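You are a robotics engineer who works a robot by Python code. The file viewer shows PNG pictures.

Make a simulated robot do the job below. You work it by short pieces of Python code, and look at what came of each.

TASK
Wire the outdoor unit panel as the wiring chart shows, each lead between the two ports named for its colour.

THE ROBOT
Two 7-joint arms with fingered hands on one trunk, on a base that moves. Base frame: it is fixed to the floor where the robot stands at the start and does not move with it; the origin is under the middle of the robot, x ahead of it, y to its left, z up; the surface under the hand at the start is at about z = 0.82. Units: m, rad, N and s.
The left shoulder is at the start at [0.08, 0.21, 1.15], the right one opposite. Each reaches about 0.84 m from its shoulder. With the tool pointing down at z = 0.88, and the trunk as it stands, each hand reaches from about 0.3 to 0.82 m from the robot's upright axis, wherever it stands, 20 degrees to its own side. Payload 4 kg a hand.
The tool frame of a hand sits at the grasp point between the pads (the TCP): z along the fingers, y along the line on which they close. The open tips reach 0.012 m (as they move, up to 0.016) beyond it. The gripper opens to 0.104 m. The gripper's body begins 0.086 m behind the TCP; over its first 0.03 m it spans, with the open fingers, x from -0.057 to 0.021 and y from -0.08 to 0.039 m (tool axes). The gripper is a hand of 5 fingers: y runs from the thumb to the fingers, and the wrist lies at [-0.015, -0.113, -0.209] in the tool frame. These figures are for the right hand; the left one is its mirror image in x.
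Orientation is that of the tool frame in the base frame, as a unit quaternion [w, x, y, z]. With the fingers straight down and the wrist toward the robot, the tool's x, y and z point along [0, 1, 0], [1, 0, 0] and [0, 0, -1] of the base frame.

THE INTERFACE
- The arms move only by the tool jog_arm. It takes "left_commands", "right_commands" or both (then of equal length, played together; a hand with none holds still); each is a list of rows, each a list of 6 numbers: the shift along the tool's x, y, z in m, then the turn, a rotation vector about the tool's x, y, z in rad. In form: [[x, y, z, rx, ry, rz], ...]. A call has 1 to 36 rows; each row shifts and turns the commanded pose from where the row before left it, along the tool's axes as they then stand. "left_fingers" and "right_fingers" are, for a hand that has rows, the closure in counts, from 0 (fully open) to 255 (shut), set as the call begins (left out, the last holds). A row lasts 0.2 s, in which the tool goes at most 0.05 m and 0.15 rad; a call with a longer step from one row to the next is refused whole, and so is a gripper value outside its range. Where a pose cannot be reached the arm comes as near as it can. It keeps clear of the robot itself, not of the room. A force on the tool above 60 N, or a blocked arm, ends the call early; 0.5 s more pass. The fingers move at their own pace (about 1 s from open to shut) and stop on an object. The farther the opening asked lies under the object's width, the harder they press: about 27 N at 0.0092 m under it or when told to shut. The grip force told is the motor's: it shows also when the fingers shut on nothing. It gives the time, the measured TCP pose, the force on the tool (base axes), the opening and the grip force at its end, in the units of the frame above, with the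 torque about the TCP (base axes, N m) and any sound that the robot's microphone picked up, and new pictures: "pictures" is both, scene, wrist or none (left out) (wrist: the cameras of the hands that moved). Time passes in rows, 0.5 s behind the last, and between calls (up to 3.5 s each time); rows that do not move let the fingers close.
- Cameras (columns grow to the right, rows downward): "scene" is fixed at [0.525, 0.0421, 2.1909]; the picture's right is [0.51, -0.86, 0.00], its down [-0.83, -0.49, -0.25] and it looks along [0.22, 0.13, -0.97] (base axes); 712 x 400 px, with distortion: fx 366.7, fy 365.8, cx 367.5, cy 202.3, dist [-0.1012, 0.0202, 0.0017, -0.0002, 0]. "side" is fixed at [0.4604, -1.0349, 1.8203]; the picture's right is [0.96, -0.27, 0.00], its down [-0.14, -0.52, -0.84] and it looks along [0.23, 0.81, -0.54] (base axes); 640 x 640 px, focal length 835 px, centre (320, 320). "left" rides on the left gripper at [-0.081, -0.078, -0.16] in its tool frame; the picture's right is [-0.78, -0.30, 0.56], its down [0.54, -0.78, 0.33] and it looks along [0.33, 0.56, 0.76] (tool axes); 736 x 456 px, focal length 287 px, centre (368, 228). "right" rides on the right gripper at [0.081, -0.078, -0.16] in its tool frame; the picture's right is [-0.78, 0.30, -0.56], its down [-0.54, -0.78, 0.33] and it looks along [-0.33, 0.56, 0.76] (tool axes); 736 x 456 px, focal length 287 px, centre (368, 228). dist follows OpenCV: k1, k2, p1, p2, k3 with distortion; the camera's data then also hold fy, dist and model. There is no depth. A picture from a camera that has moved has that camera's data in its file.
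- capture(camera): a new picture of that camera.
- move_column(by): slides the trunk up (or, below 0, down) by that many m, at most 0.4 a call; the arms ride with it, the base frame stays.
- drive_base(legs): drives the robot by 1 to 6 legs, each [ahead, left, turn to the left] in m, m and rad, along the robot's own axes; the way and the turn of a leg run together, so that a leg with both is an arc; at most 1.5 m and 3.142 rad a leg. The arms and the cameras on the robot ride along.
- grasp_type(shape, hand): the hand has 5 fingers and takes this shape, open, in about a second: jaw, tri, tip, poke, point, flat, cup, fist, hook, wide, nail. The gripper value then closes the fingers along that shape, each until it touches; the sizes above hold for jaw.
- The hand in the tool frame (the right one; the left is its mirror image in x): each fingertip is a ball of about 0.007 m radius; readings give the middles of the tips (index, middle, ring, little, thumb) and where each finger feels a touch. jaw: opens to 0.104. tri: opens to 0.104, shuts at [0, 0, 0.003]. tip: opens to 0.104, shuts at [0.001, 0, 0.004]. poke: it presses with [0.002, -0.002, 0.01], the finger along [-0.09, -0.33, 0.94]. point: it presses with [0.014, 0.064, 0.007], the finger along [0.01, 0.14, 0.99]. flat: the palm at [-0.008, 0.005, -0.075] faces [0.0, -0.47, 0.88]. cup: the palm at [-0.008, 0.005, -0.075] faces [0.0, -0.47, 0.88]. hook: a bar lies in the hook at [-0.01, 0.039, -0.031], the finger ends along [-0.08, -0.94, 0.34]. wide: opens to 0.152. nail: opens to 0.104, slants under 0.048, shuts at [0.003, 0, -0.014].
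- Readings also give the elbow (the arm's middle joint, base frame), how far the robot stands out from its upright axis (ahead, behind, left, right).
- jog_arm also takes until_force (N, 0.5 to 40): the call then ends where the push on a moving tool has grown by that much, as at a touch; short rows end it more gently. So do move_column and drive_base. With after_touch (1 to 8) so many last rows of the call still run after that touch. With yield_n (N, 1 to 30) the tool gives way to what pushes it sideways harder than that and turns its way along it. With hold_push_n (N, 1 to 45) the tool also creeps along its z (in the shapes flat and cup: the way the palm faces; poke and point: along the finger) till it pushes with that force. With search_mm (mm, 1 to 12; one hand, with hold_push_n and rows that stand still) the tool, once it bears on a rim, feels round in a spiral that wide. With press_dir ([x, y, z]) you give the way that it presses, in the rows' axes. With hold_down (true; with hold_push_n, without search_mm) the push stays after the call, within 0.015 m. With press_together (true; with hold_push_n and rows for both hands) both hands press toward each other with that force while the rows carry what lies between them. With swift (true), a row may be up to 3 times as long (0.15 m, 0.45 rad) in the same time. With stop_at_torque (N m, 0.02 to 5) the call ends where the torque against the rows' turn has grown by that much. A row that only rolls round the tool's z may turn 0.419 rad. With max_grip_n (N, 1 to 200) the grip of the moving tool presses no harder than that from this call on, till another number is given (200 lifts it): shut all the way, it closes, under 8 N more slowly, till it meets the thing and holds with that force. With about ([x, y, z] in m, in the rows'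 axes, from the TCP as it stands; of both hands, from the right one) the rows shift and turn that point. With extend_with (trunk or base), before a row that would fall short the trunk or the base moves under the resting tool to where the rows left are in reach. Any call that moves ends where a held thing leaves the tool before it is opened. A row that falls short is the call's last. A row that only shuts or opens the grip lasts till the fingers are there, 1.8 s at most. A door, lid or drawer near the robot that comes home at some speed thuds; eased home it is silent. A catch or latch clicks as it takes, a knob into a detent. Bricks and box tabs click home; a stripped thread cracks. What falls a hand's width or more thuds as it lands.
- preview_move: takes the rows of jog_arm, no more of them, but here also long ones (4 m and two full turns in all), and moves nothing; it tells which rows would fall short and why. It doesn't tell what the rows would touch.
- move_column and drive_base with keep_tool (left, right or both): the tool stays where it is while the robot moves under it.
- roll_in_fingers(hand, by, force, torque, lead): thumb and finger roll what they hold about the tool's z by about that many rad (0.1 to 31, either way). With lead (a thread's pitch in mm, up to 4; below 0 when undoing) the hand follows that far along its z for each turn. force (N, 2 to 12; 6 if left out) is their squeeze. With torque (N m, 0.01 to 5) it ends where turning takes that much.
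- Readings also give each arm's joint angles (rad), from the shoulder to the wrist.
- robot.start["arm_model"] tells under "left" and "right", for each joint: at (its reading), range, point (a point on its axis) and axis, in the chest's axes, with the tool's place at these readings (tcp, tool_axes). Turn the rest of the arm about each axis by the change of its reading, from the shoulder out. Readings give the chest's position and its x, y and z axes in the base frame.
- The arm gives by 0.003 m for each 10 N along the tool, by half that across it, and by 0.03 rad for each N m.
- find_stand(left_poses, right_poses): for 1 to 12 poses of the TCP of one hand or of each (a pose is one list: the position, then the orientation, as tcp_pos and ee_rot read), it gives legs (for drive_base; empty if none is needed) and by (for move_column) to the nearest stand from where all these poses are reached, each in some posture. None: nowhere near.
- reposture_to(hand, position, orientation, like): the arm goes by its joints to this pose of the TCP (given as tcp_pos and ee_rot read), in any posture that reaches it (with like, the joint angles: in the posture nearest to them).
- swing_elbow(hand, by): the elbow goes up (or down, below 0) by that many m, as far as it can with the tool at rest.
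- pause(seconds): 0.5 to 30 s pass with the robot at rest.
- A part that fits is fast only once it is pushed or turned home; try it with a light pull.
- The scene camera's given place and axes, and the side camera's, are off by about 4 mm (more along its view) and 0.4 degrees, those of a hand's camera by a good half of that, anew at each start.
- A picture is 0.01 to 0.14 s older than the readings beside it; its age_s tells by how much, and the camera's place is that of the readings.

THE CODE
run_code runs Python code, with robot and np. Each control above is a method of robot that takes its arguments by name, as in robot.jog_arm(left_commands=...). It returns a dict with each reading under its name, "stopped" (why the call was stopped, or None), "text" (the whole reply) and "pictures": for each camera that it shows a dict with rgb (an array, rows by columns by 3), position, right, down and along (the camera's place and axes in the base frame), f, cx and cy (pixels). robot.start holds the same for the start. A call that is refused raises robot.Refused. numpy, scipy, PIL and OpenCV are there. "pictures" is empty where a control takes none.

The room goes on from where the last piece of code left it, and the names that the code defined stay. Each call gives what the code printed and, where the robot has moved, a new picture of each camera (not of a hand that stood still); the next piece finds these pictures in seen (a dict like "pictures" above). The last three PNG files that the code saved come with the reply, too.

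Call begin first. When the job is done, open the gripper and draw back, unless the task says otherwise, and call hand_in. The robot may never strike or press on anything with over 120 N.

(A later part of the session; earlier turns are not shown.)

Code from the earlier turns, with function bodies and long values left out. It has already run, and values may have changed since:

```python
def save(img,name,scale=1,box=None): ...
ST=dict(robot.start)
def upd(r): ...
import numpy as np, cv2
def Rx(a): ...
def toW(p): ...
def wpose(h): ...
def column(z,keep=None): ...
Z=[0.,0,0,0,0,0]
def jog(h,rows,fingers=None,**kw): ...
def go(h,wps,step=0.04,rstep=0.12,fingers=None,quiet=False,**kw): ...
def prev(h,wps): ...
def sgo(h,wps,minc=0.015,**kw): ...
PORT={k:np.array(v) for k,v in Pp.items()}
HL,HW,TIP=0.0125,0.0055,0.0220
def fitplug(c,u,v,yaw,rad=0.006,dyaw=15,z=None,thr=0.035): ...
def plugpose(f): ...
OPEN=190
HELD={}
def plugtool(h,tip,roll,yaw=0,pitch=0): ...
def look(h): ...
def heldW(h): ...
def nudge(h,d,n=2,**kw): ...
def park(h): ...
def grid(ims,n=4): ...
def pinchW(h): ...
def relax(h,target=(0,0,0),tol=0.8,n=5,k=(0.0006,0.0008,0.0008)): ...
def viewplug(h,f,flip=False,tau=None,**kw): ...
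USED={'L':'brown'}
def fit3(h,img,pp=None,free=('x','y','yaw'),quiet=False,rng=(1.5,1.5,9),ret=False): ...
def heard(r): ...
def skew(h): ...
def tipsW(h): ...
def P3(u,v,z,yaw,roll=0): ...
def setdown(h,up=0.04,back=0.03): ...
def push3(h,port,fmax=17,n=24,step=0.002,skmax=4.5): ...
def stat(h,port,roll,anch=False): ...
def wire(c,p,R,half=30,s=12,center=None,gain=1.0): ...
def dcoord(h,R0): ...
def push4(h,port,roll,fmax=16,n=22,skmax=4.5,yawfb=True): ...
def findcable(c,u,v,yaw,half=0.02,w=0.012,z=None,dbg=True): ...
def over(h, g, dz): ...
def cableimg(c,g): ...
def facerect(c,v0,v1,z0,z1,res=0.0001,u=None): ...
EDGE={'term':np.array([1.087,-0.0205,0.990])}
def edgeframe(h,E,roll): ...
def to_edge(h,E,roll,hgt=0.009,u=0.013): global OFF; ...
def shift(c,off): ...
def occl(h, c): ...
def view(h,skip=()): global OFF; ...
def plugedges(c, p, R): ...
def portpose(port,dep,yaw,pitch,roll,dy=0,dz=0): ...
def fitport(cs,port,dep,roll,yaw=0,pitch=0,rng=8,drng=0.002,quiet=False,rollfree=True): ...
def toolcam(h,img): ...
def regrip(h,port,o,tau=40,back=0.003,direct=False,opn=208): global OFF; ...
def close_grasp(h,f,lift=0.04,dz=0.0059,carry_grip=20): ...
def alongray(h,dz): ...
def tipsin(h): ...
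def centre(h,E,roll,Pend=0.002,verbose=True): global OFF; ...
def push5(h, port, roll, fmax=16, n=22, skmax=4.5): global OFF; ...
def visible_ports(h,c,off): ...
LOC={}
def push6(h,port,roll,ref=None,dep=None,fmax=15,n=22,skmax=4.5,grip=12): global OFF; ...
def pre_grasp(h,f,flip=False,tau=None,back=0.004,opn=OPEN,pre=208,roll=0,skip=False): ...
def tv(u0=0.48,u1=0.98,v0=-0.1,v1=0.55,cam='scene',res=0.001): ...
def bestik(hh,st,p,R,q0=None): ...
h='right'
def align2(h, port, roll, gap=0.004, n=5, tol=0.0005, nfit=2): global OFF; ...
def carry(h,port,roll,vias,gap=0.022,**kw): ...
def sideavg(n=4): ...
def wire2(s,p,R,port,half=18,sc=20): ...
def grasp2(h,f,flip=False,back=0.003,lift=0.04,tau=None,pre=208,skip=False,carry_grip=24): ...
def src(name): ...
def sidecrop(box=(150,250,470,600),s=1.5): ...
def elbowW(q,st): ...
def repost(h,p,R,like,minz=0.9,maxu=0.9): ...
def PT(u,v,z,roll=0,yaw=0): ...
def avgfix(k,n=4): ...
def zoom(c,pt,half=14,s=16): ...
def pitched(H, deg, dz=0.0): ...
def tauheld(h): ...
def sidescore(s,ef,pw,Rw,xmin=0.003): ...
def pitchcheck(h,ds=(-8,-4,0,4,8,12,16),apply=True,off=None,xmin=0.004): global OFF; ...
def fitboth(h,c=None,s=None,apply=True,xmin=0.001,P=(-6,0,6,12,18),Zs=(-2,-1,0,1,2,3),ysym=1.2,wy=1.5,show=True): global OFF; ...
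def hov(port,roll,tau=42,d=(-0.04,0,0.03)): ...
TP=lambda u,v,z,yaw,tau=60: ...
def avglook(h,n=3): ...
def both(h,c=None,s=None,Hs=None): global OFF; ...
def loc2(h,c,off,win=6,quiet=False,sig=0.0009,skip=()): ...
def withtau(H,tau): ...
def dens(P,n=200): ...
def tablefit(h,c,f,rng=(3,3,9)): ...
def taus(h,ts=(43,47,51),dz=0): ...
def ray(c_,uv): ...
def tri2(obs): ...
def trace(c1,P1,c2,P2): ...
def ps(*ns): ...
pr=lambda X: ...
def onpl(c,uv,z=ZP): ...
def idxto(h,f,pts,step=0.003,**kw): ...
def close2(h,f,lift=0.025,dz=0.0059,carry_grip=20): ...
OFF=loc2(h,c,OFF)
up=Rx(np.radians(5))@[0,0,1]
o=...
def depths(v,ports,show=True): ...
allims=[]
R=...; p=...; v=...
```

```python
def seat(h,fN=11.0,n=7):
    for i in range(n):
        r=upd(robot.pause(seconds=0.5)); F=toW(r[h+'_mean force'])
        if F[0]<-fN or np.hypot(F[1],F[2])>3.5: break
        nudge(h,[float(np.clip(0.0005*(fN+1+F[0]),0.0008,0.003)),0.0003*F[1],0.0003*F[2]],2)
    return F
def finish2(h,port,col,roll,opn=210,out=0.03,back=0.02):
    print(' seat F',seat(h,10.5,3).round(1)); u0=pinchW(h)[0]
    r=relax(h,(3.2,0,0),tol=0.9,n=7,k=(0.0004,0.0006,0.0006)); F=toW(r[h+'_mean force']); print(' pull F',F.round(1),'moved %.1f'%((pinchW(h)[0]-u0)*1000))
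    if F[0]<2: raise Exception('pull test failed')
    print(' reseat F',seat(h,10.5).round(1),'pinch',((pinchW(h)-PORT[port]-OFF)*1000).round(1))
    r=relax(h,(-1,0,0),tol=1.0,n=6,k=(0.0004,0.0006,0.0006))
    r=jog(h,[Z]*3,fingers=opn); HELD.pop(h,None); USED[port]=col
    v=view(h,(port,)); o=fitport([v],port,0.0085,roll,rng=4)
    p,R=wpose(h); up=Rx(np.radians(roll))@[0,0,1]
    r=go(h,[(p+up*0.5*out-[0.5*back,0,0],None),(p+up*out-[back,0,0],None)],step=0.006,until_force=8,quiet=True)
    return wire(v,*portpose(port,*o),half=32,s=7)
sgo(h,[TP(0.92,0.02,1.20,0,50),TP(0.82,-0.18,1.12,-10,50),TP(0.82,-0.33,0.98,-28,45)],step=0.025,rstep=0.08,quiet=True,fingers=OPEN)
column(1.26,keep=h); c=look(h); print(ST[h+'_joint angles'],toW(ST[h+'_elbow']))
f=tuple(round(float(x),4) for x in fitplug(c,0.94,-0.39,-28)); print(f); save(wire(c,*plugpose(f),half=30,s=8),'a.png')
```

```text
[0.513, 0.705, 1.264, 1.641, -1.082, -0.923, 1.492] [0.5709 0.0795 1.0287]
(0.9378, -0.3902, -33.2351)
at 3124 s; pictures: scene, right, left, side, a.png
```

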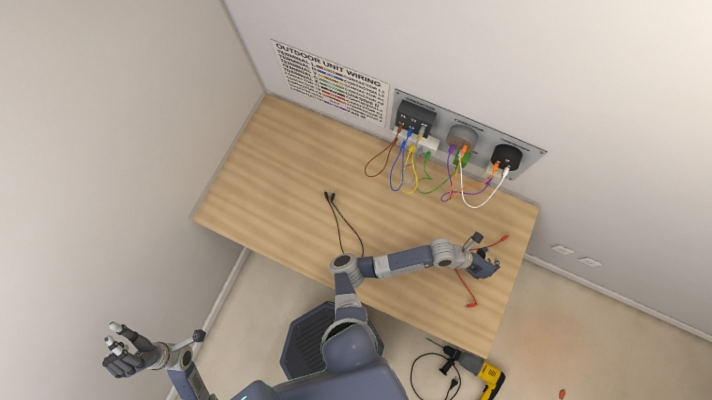

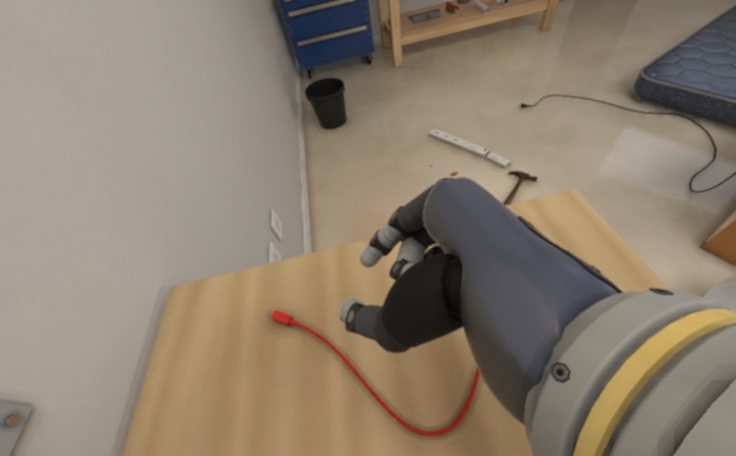

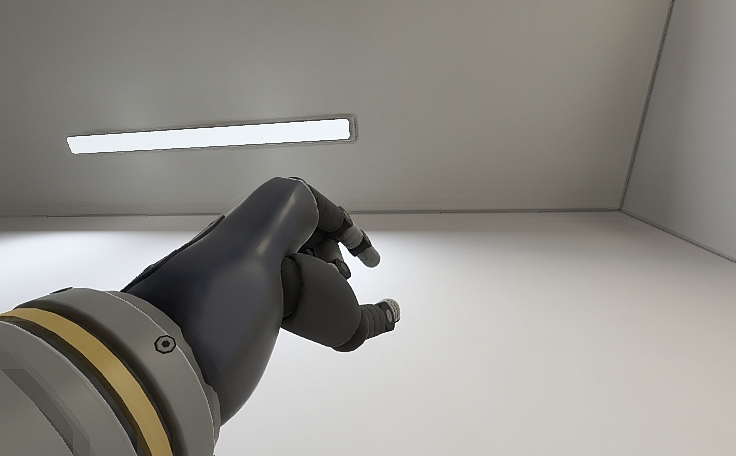

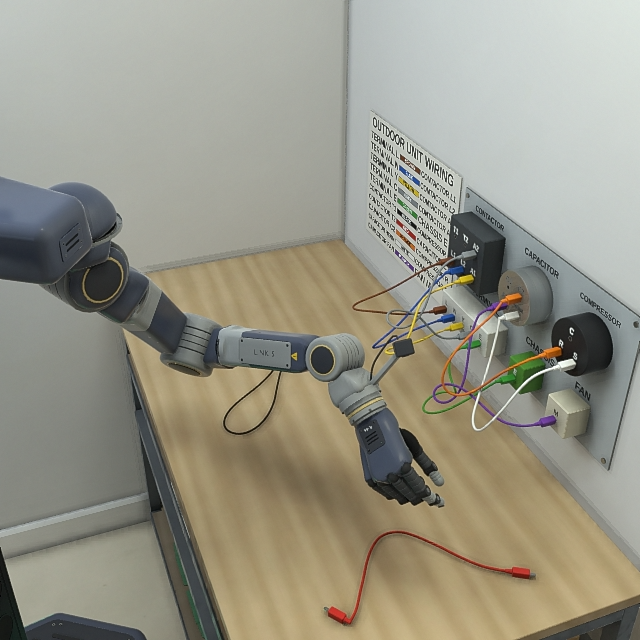

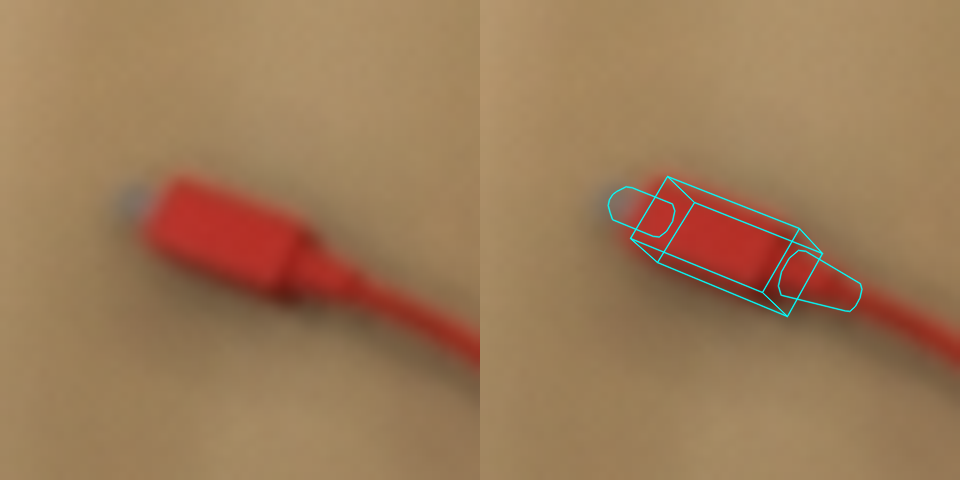

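```python
f,c=viewplug(h,f); f2=tuple(float(x) for x in tablefit(h,c,f)); print(f2,ST[h+'_joint angles'],toW(ST[h+'_elbow']))
save(np.vstack([wire(c,*plugpose(f),half=36,s=6),wire(c,*plugpose(f2),half=36,s=6)]),'a.png')
```

```text
plug (0.9408, -0.3928, -33.7276)
fit3 {'x': 0.0, 'y': 0.0, 'yaw': 0.2} score 1.02 n=89
(0.9411152424495403, -0.3928098434802634, -32.75523593146424) [0.848, 0.78, 1.098, 0.979, -1.51, -0.775, 2.112] [0.6125 0.0214 1.0434]
at 3126 s; pictures: scene, right, side, a.png
```

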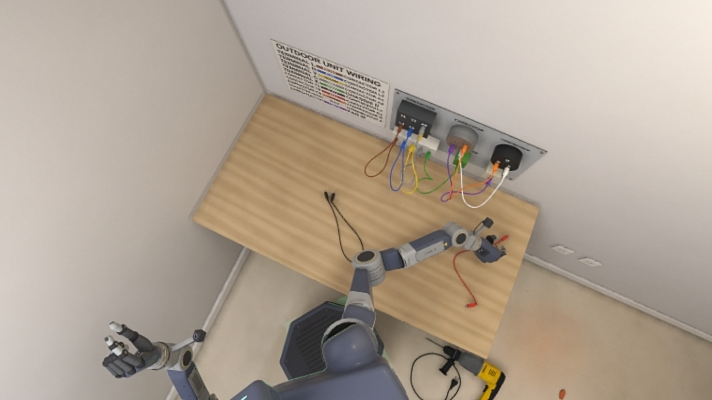

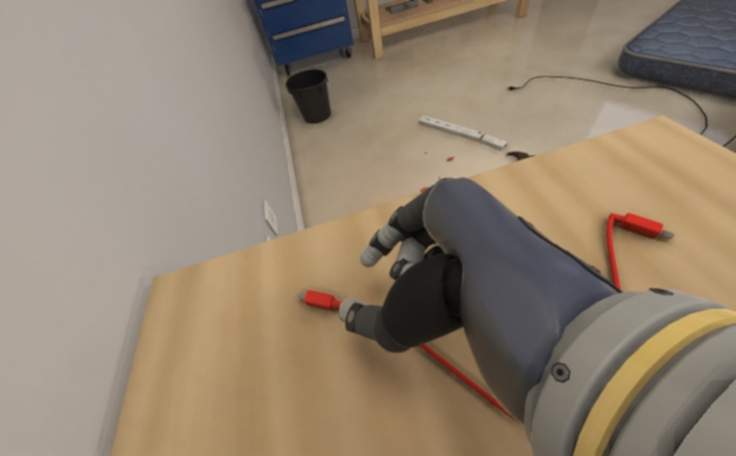

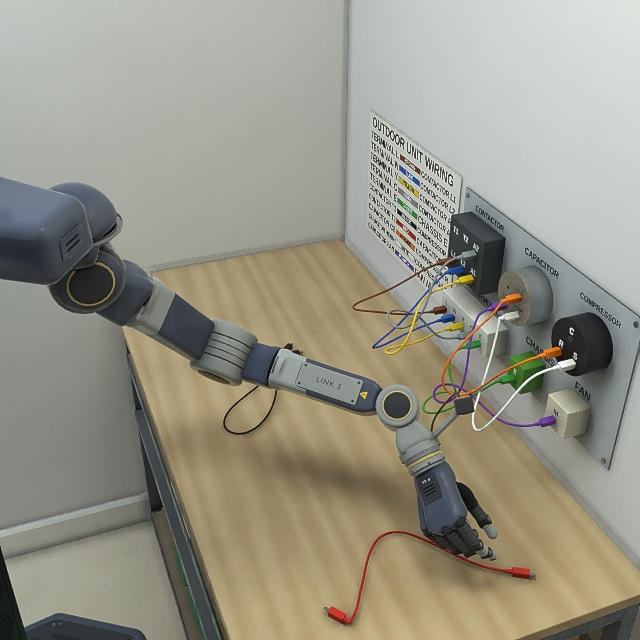

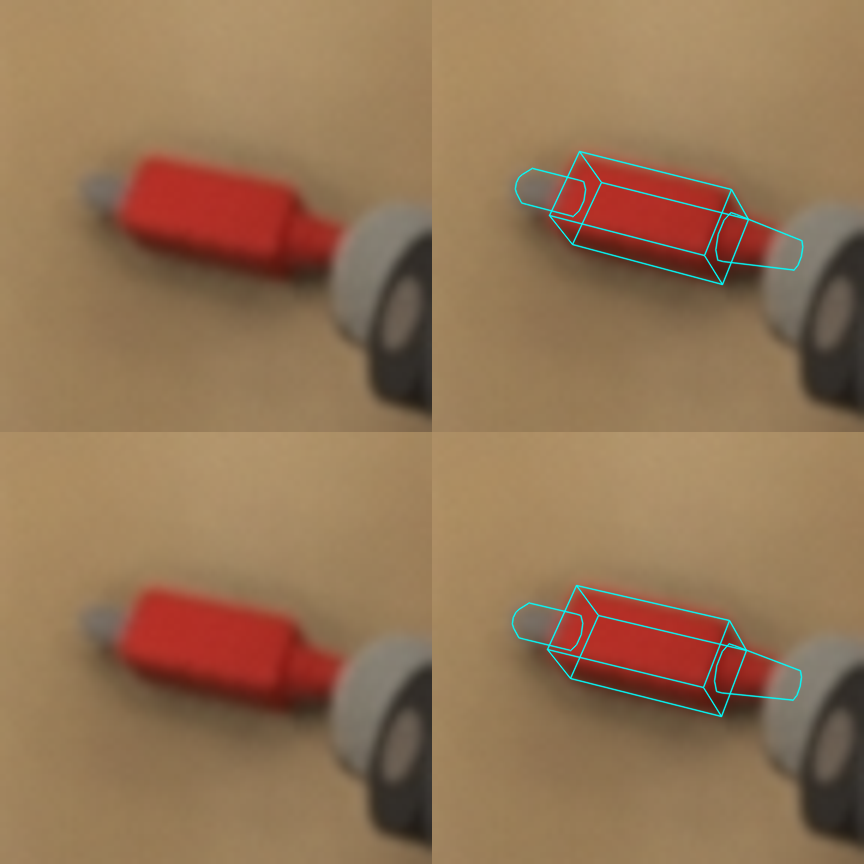

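```python
column(1.24,keep=h); c=look(h); f=tuple(float(x) for x in tablefit(h,c,f2)); print(f)
im=grasp2(h,f,back=0.003,carry_grip=20); save(im,'a.png'); print(ST[h+'_joint angles'],toW(ST[h+'_elbow']),ST[h+'_touch'],np.array(ST[h+'_fingertips'])[[0,4]]*1000)
```

```text
fit3 {'x': 0.0, 'y': -0.0, 'yaw': 0.0} score 1.04 n=91
(0.9402610748426911, -0.3922719332138716, -33.006455965171696)
touch 1.5/1.4N 1.1/2.6N {4: [3.0, 0.0, -11.0]} tips z [7.4 9.7]
inhand fit {'x': -0.7, 'y': -2.2, 'yaw': -0.3}
fit3 {'x': 0.1, 'y': 0.5, 'yaw': -1.0} score 0.94 n=50
fit3 {'x': -0.1, 'y': 0.3, 'yaw': 1.7} score 1.01 n=47
e -1.0 F [-0.1  0.3  1.1] g 9 tips in plug frame mm [[-2.3, -10.3, 3.4], [-3.7, 11.2, 4.6]]
[1.005, 0.885, 0.993, 0.778, -1.576, -0.787, 2.171] [ 0.6336 -0.0108  1.0389] [[0.0004, 0.0057, 0.0038], None, None, None, [0.0012, -0.0057, 0.0028]] [[  1.   10.8   4.5]
 [  0.8 -10.7   2.6]]
at 3141 s; pictures: scene, right, left, side, a.png
```

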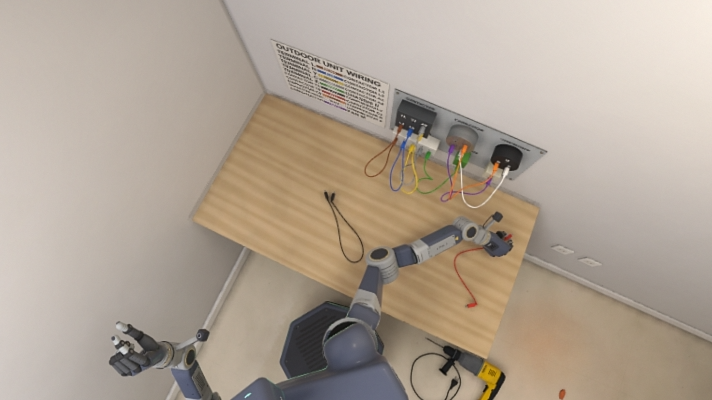

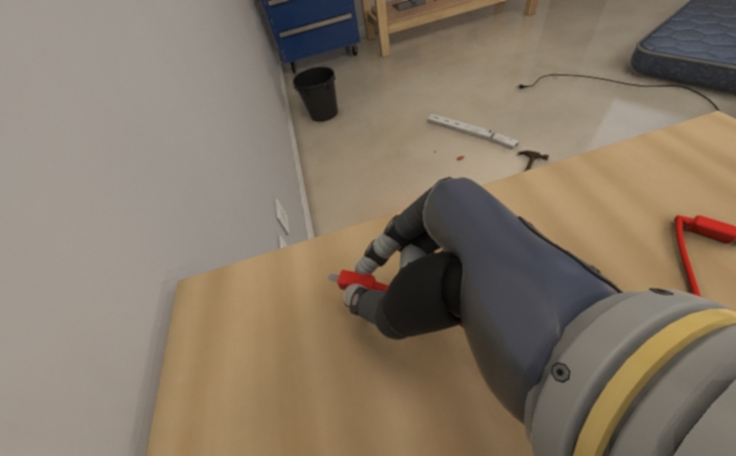

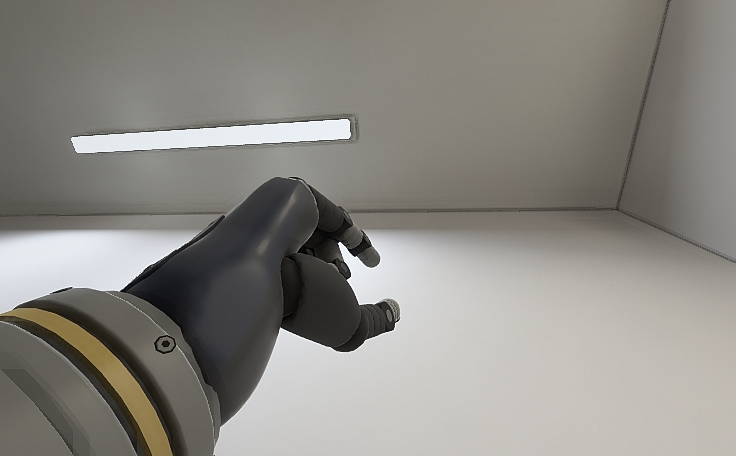

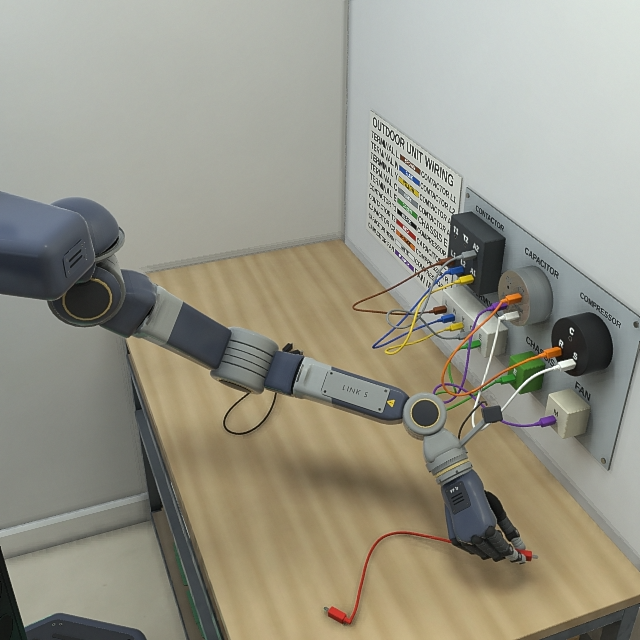

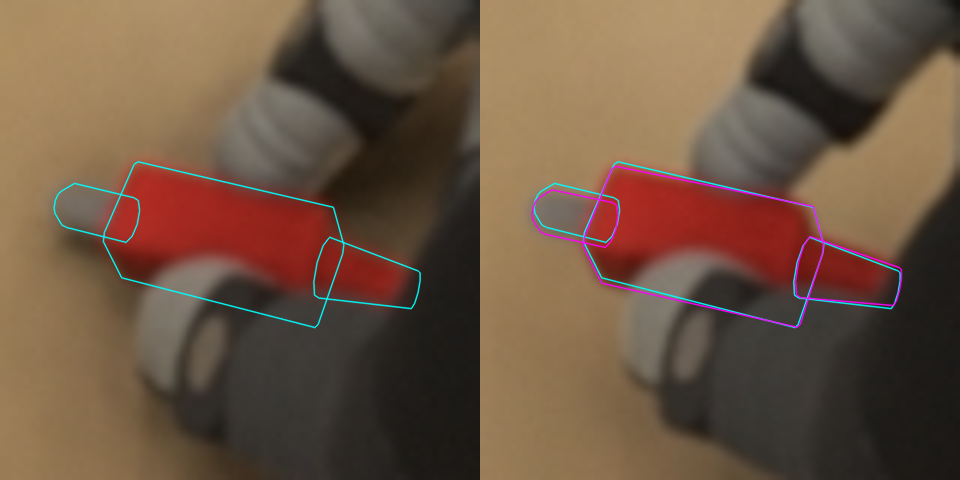

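```python
sgo(h,[PT(0.89,-0.35,0.94,0,-25),PT(0.84,-0.24,1.03,0,-12)],step=0.012,rstep=0.05,quiet=True,minc=0.005); column(1.29,keep=h)
sgo(h,[PT(0.84,-0.08,1.12,0,0),PT(0.86,0.02,1.16,5,0),PT(0.95,0.0,1.18,12,0),PT(1.02,-0.005,1.185,15,0)],step=0.012,rstep=0.05,quiet=True,minc=0.005); print(ST[h+'_joint angles'])
c=look(h); OFF=loc2(h,c,OFF); HELD[h]=fit3(h,c['rgb']); print(tipsin(h))
im=fitboth(h,apply=False,P=(-4,0,4,8),Zs=(-2,-1,0,1,2),xmin=0.004); save(im,'a.png')
```

```text
[0.267, 1.311, 0.93, 1.286, -1.299, -1.3, 1.538]
off [-2.4 -1.1  0.6] sd [0.4 0.4 0.7] rot [-0.06 -0.06 -0.03] A2:0.98/0.0 C1:0.95/0.1 L2:0.97/0.1 T1:0.96/0.1 T2:0.97/0.1
fit3 {'x': 1.6, 'y': 0.0, 'yaw': -3.4} score 0.89 n=47
[[-3.5, -9.9, 3.1], [-4.8, 13.1, 4.9]]
  start 8 1 cost -236.7 tau 53.1 [[-2.9, -10.6, 2.0], [-3.2, 12.4, 3.5]] tip [19.6  0.  21.2]
  start 4 2 cost -236.7 tau 53.6 [[-2.8, -10.6, 2.2], [-3.1, 12.4, 3.6]] tip [19.7  0.  21.1]
  start 8 2 cost -236.6 tau 53.4 [[-2.7, -10.7, 2.1], [-3.2, 12.3, 3.5]] tip [19.6  0.1 21.1]
at 3159 s; pictures: scene, right, left, side, a.png
```

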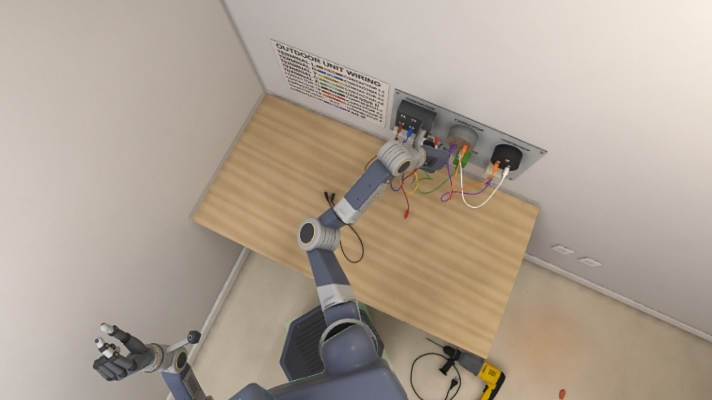

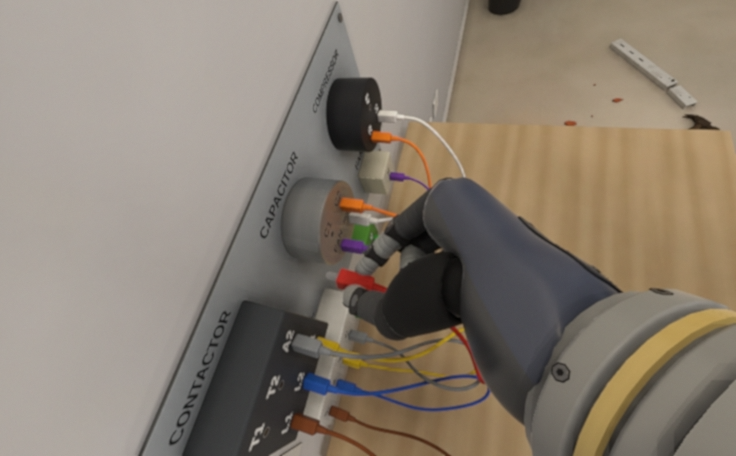

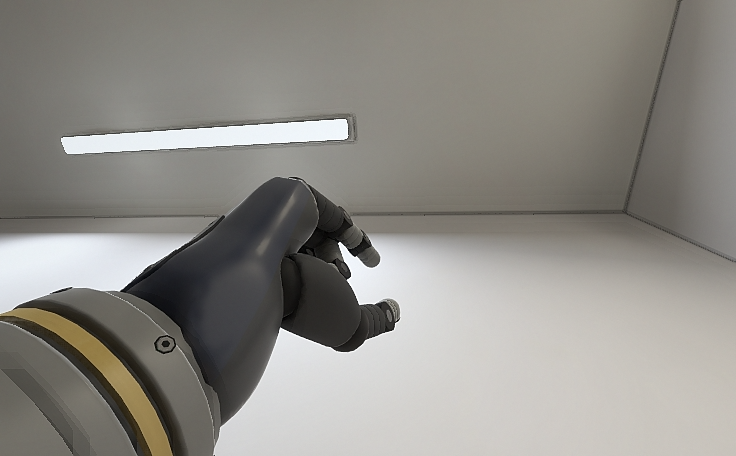

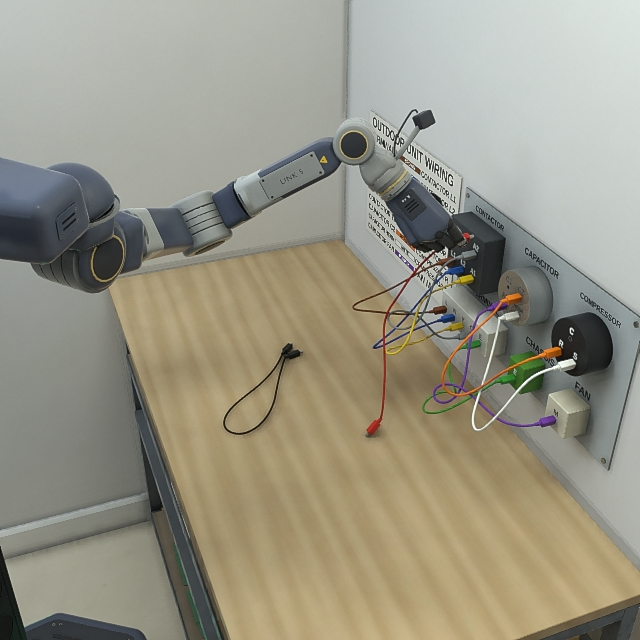

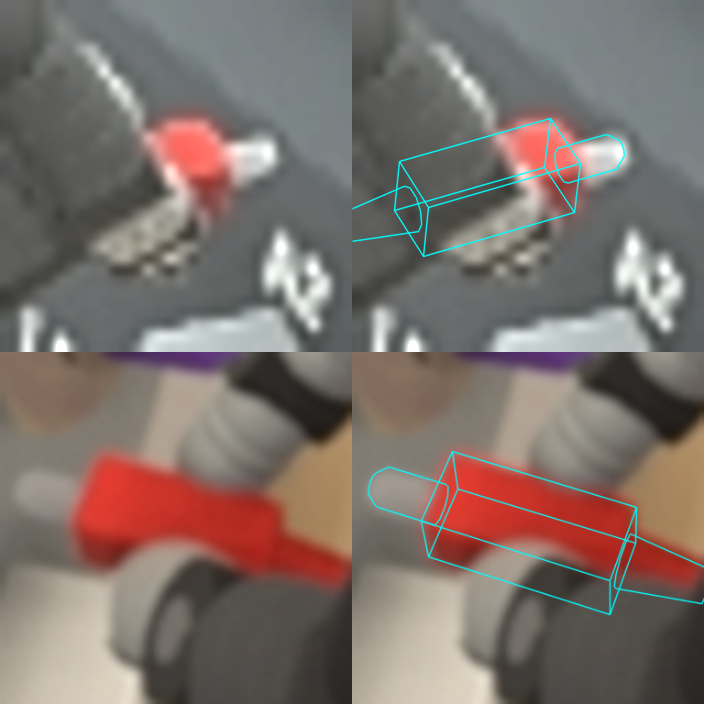

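```python
im=fitboth(h,apply=True,P=(6,8),Zs=(1,2),xmin=0.004)
sgo(h,[PT(1.025,0.008,1.175,45,0)],step=0.008,rstep=0.05,quiet=True,minc=0.005)
im0=centre(h,EDGE['con'],45,Pend=0.0051); print(ST[h+'_touch'],np.array(ST[h+'_fingertips'])[[0,4]]*1000)
sgo(h,[PT(1.02,-0.005,1.185,15,0)],step=0.008,rstep=0.05,quiet=True,minc=0.005)
im=fitboth(h,apply=False,P=(-8,-4,0,4),Zs=(-1,0,1,2,3,4),xmin=0.004); save(im,'a.png')
```

```text
start 6 2 cost -236.4 tau 53.2 [[-2.8, -10.7, 1.9], [-3.1, 12.3, 3.6]] tip [19.7 -0.1 21.1]
  start 8 1 cost -236.5 tau 53.7 [[-2.8, -10.7, 2.0], [-3.1, 12.4, 3.6]] tip [19.7 -0.  21. ]
  start 6 1 cost -236.5 tau 53.4 [[-2.8, -10.7, 1.9], [-3.1, 12.3, 3.6]] tip [19.7 -0.1 21. ]
NO PORTS []
 over edge [14.4  1.2 13.1] [-0.1 -0.1]
NO PORTS []
 over edge [12.7 -1.2  9.2] [-0.1 -0.2]
NO PORTS []
 over edge [11.7  0.9  8.8] [-0.2  0.1]
NO PORTS []
NO PORTS []
NO PORTS []
NO PORTS []
  -0.8/8.8/2.3N -0.9/8.5/3.6N -1.3/8.1/3.2N -0.9/5.3/3.5N  slid -0.3
fit3 {'x': 1.3, 'y': -1.4, 'yaw': -0.5} score 1.06 n=57
 tips in plug frame mm [[-5.6, -8.7, 3.0], [-5.2, 12.8, 4.7]]
[[0.0008, 0.0056, 0.0039], None, None, None, [0.0017, -0.0059, 0.004]] [[  0.8   9.8   3.8]
 [  2.7 -11.7   2.9]]
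  start 4 1 cost -209.4 tau 63.9 [[-3.0, -9.0, 4.6], [-3.8, 13.1, 5.3]] tip [23.2  0.5 18.7]
  start 4 2 cost -209.4 tau 64.4 [[-3.0, -9.0, 4.6], [-3.8, 13.0, 5.4]] tip [23.2  0.6 18.6]
  start 4 -1 cost -196.1 tau 56.8 [[-2.9, -8.7, 5.6], [-4.9, 13.3, 5.8]] tip [20.9  2.2 22. ]
at 3193 s; pictures: scene, right, side, a.png
```

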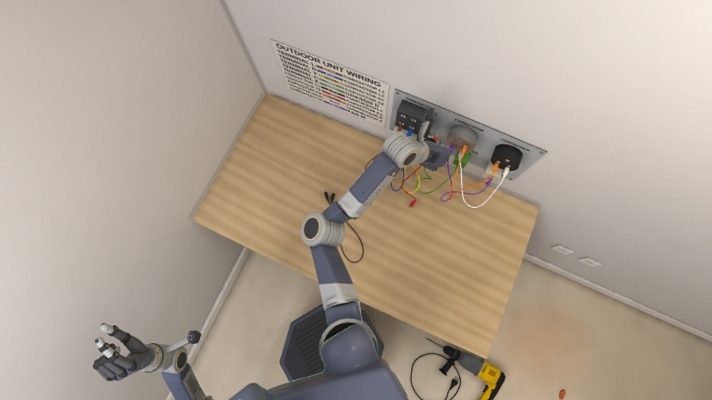

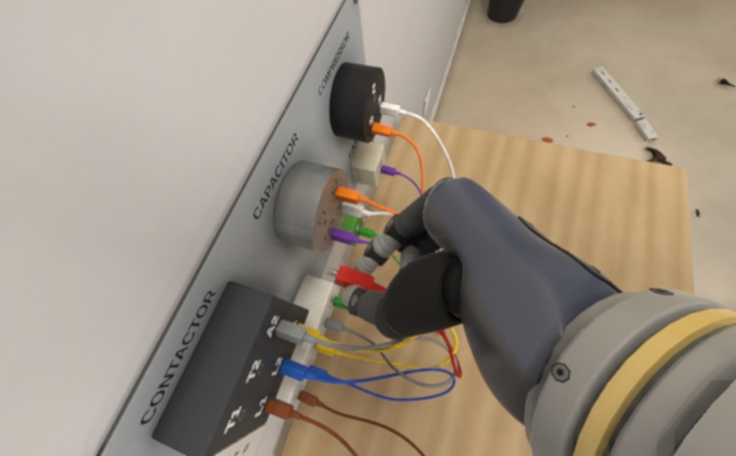

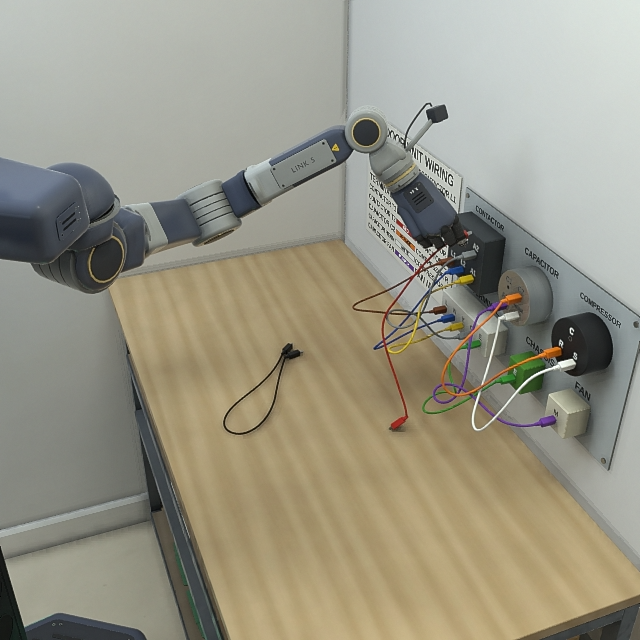

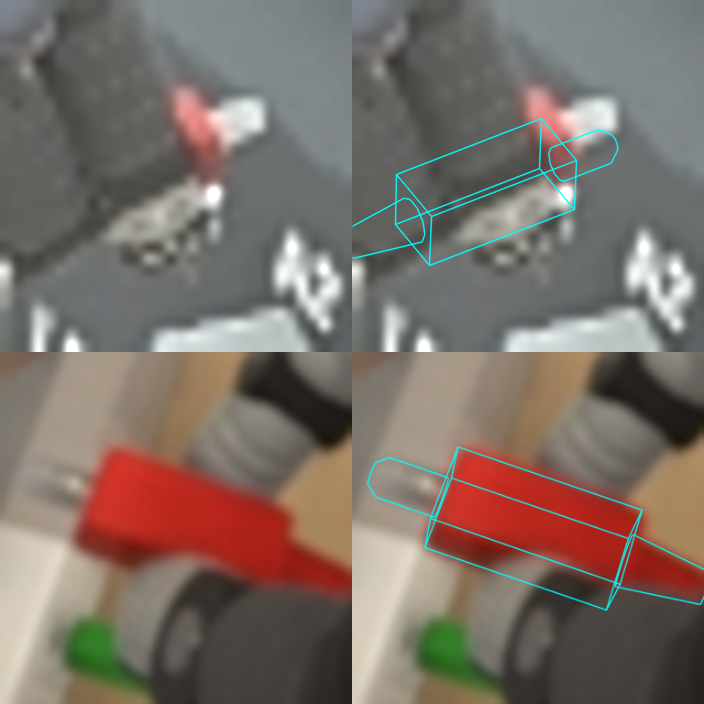

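```python
print(OFF*1000,LOC['n'])
im=fitboth(h,apply=False,P=(0,6,12,18,24),Zs=(2,3,4,5,6),xmin=0.007); save(im,'a.png')
```

```text
[-2.5755 -1.3588  0.8882] 5
  start 18 3 cost -217.8 tau 67.3 [[-3.4, -10.2, 0.3], [-3.4, 11.8, 1.9]] tip [25.5 -1.7 13.9]
  start 18 2 cost -226.0 tau 67.6 [[-3.2, -10.4, 0.7], [-3.5, 11.6, 2.0]] tip [25.4 -1.5 14. ]
  start 12 4 cost -217.9 tau 65.5 [[-3.2, -10.4, 0.2], [-3.4, 11.6, 1.2]] tip [25.2 -1.6 14.2]
at 3195 s; pictures: scene, side, a.png
```

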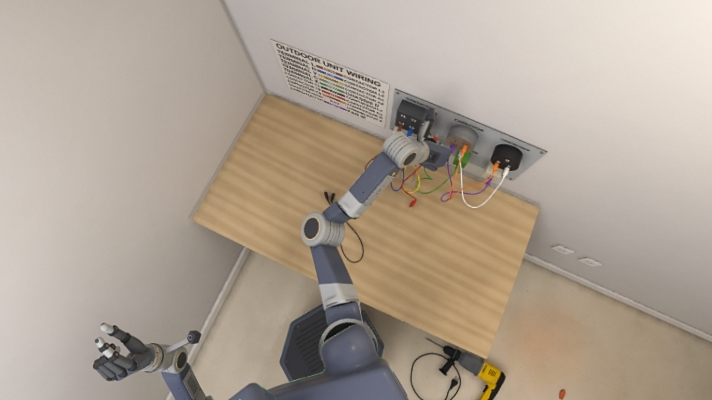

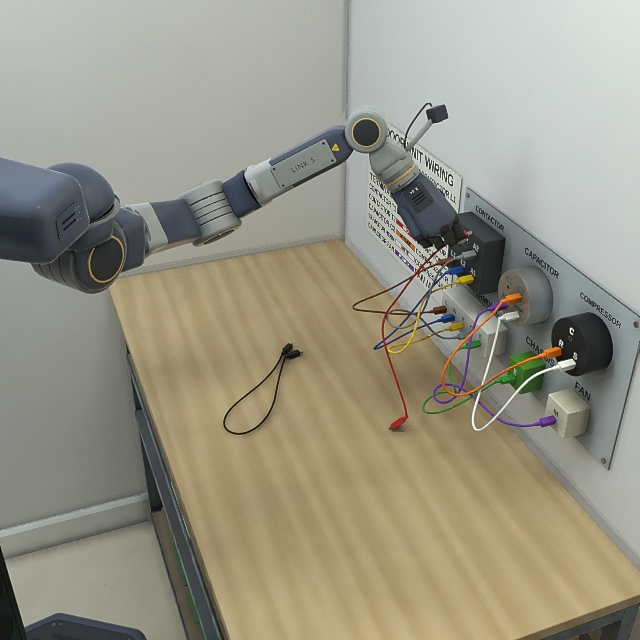

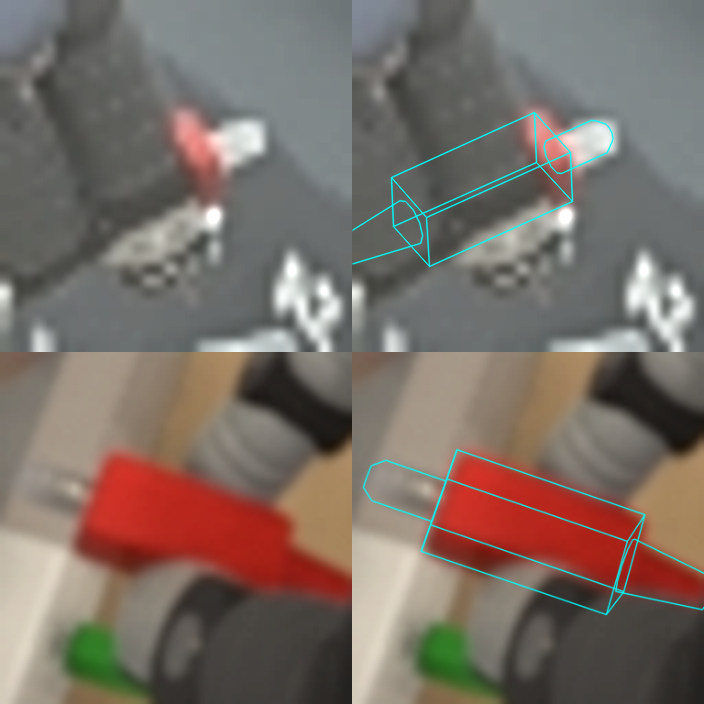

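```python
im=fitboth(h,apply=True,P=(12,18),Zs=(2,3),xmin=0.007); a=HELD[h][1][:,0]; t0=np.degrees(np.arctan2(a[0],a[2])); print(t0,tipsin(h))
def level(h,E,roll,tau,u=0.016,Fend=2.8,g=6,gend=15,Pmin=0.006):
    global OFF
    Q=Rx(np.radians(roll)); a=HELD[h][1][:,0]; t0=np.degrees(np.arctan2(a[0],a[2])); HELD[h]=pitched(HELD[h],tau-t0)
    tip=lambda uu,hh:E+OFF+Q@[uu+TIP,0,hh]
    w=[plugtool(h,tip(-0.035,0.022),roll)]; t=prev(h,w+[plugtool(h,tip(u,0.004),roll)])['text']
    if not t.startswith('every'): raise Exception(t.split(chr(10))[0])
    go(h,w,step=0.008,rstep=0.05,quiet=True,until_force=4); c=look(h); OFF=loc2(h,c,OFF,quiet=True)
    r=go(h,[plugtool(h,tip(u,0.020),roll)],step=0.005,rstep=0.03,quiet=True,until_force=3)
    if r['stopped']: raise Exception('touched')
    for it in range(3):
        c=look(h); OFF=loc2(h,c,OFF,quiet=True); P,T,ax=edgeframe(h,E,roll); print(' over edge',(P*1000).round(1),ax.round(1))
        if abs(P[1])<0.0007 and abs(P[2]-0.018)<0.002: break
        nudge(h,Q@(np.array([u,0,0.018])-P))
    jog(h,[Z]*3,fingers=255,max_grip_n=g); log=[]; ims=[]
    for i in range(24):
        c=look(h); OFF=loc2(h,c,OFF,quiet=True); P,T,ax=edgeframe(h,E,roll); F=toW(ST[h+'_mean force'])@Q
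        log.append('%.1f/%.1f/%.1fN'%(P[1]*1000,P[2]*1000,F[2])); ims.append(wire(c,*heldW(h),half=28,s=4)[:,224:])
        if P[2]<Pmin or (F[2]>Fend and P[2]<0.0095): break
        if F[2]>6 or np.hypot(F[0],F[1])>3: print(log); raise Exception('edge force')
        nudge(h,Q@[0,-0.4*P[1] if F[2]<1 else 0,-0.0016 if P[2]>0.0105 else -0.001],3)
    print(' ',' '.join(log))
    jog(h,[Z]*3,fingers=255,max_grip_n=gend); nudge(h,Q@[0,0,0.005],4); nudge(h,Q@[0,0,0.008],4)
    c=look(h); ims.append(wire(c,*heldW(h),half=28,s=4)[:,224:])
    nudge(h,[-0.05,0,0],10); c=look(h); ims.append(wire(c,*heldW(h),half=28,s=4)[:,224:]); HELD[h]=fit3(h,c['rgb']); print(tipsin(h))
    return ims
sgo(h,[PT(1.01,0.0,1.185,30,0)],step=0.008,rstep=0.05,quiet=True,minc=0.005)
ims=level(h,EDGE['con'],45,40); save(grid(ims[-15:],5),'a.png')
```

```text
start 18 3 cost -225.7 tau 67.3 [[-3.2, -10.4, 0.6], [-3.5, 11.6, 1.9]] tip [25.4 -1.5 14. ]
  start 18 2 cost -226.0 tau 67.5 [[-3.2, -10.4, 0.8], [-3.5, 11.6, 2.0]] tip [25.4 -1.5 14. ]
  start 12 3 cost -218.3 tau 66.6 [[-3.2, -10.4, 0.4], [-3.5, 11.6, 1.4]] tip [25.4 -1.5 14. ]
67.48920002283357 [[-3.2, -10.4, 0.8], [-3.5, 11.6, 2.0]]
 over edge [16.6 -0.  20.5] [-0.2  0.1]
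 over edge [16.3 -0.5 17.6] [-0.2  0.1]
  -0.4/17.6/0.1N 0.5/16.4/-0.2N -0.4/14.7/-0.0N -0.2/13.2/0.4N -0.2/11.7/2.4N -0.5/11.3/3.3N -0.7/10.7/4.3N 0.7/7.5/0.6N -1.1/6.0/2.0N
fit3 {'x': 2.8, 'y': -1.5, 'yaw': 2.9} score 1.10 n=47
[[-6.5, -5.7, -0.5], [-5.8, 10.3, 1.7]]
at 3229 s; pictures: scene, right, side, a.png
```

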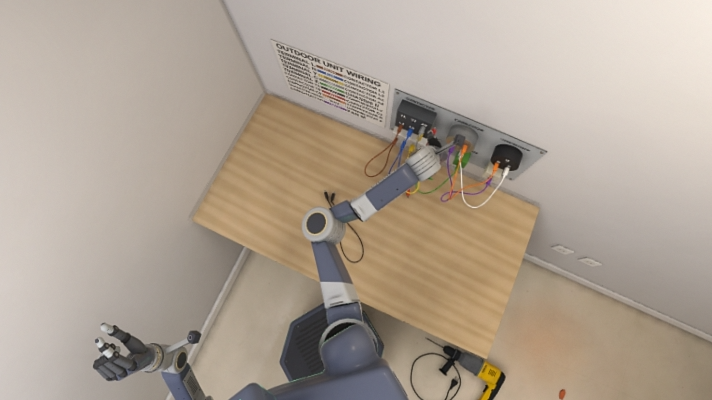

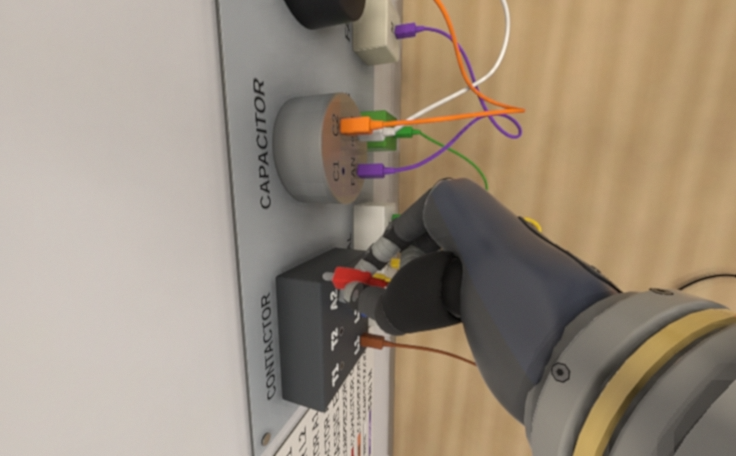

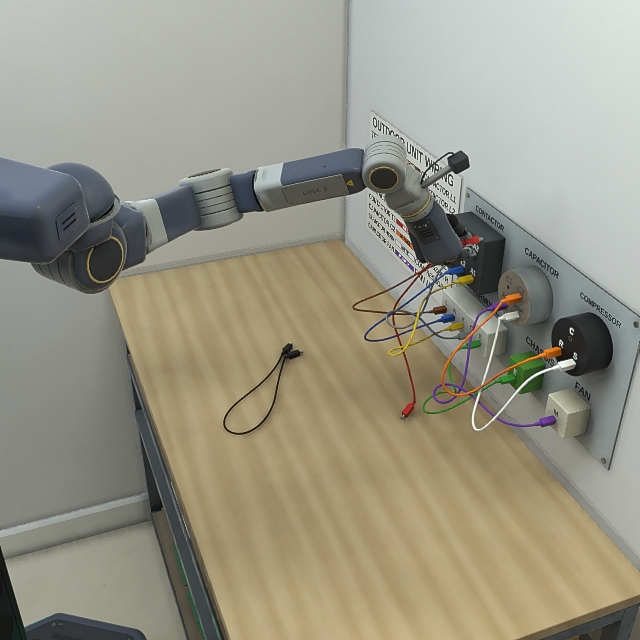

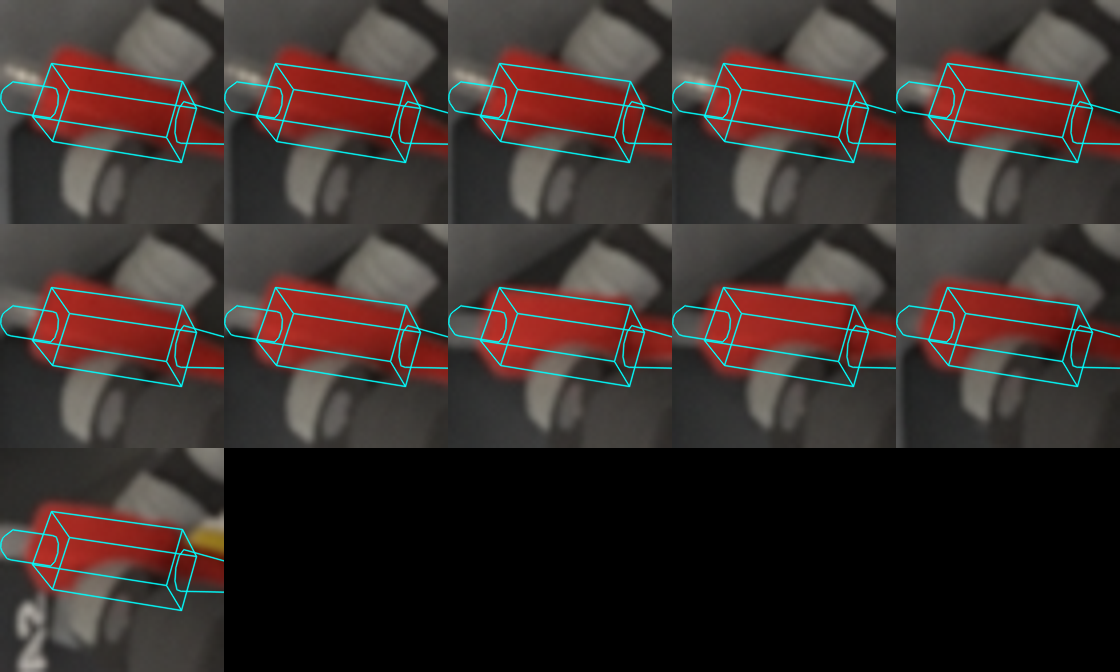

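```python
print(ST[h+'_touch'],np.array(ST[h+'_fingertips'])[[0,4]]*1000,ST[h+'_gripper_force'])
save(both(h),'a.png')
```

```text
[[0.0019, 0.0048, 0.0034], None, None, None, [0.0019, -0.0071, 0.0026]] [[ 1.5  7.3  4.1]
 [ 2.1 -8.8  2.9]] 7.4
at 3231 s; pictures: scene, side, a.png
```

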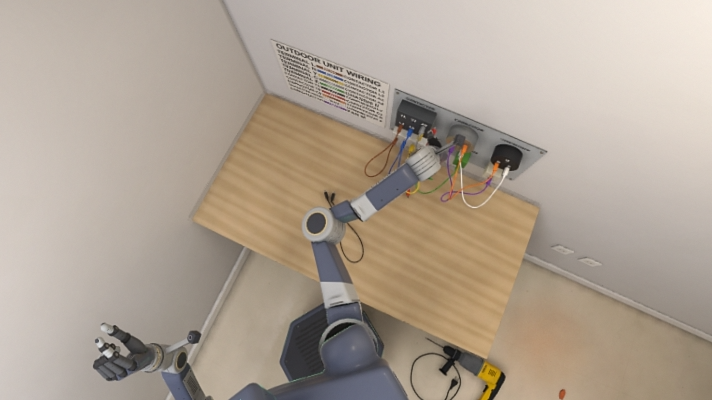

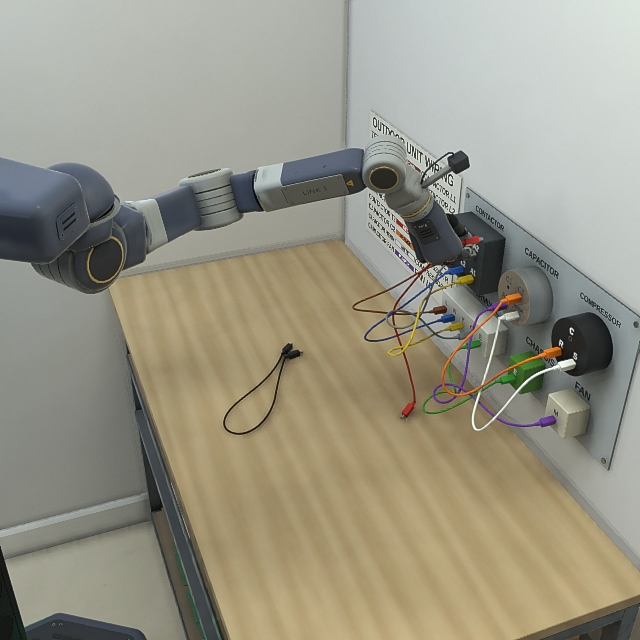

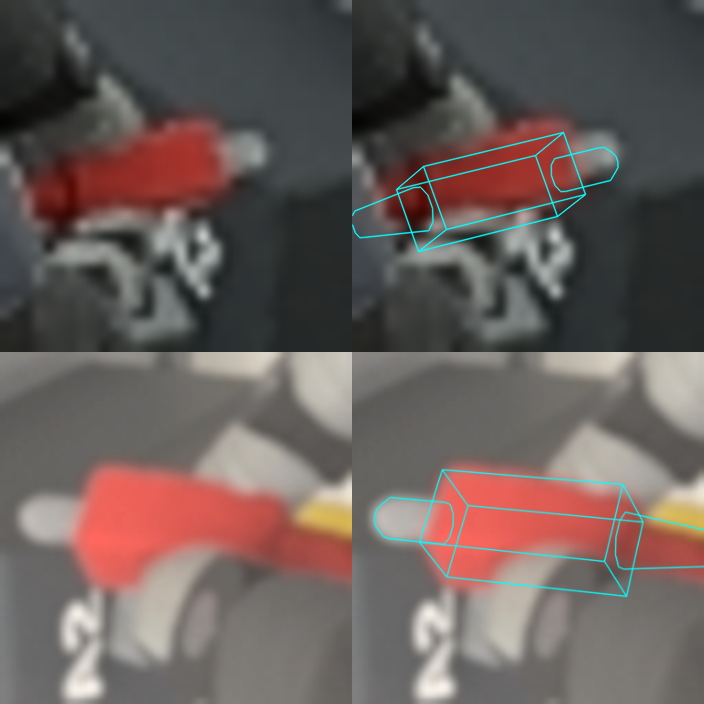

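```python
sgo(h,[PT(1.02,-0.005,1.185,20,0)],step=0.006,rstep=0.04,quiet=True,minc=0.005)
im=fitboth(h,apply=True,P=(0,4,8,12),Zs=(-1,0,1,2,3),xmin=0.004); save(im,'a.png'); print(ST[h+'_touch'],np.array(ST[h+'_fingertips'])[[0,4]]*1000,ST[h+'_gripper_force'])
```

```text
start 4 3 cost -244.7 tau 47.1 [[-5.0, -7.0, -2.0], [-3.8, 9.2, -0.9]] tip [21.6 -3.4 20.3]
  start 8 1 cost -244.8 tau 47.6 [[-4.9, -7.1, -1.8], [-3.8, 9.2, -0.6]] tip [21.6 -3.2 20.3]
  start 8 2 cost -244.8 tau 46.8 [[-4.8, -7.1, -2.2], [-3.7, 9.1, -1.0]] tip [21.5 -3.4 20.3]
[[0.0011, 0.0045, 0.0031], None, None, None, [0.0015, -0.007, 0.0027]] [[ 1.5  7.3  4.1]
 [ 1.2 -9.   2.9]] 6.6
at 3235 s; pictures: scene, right, side, a.png
```

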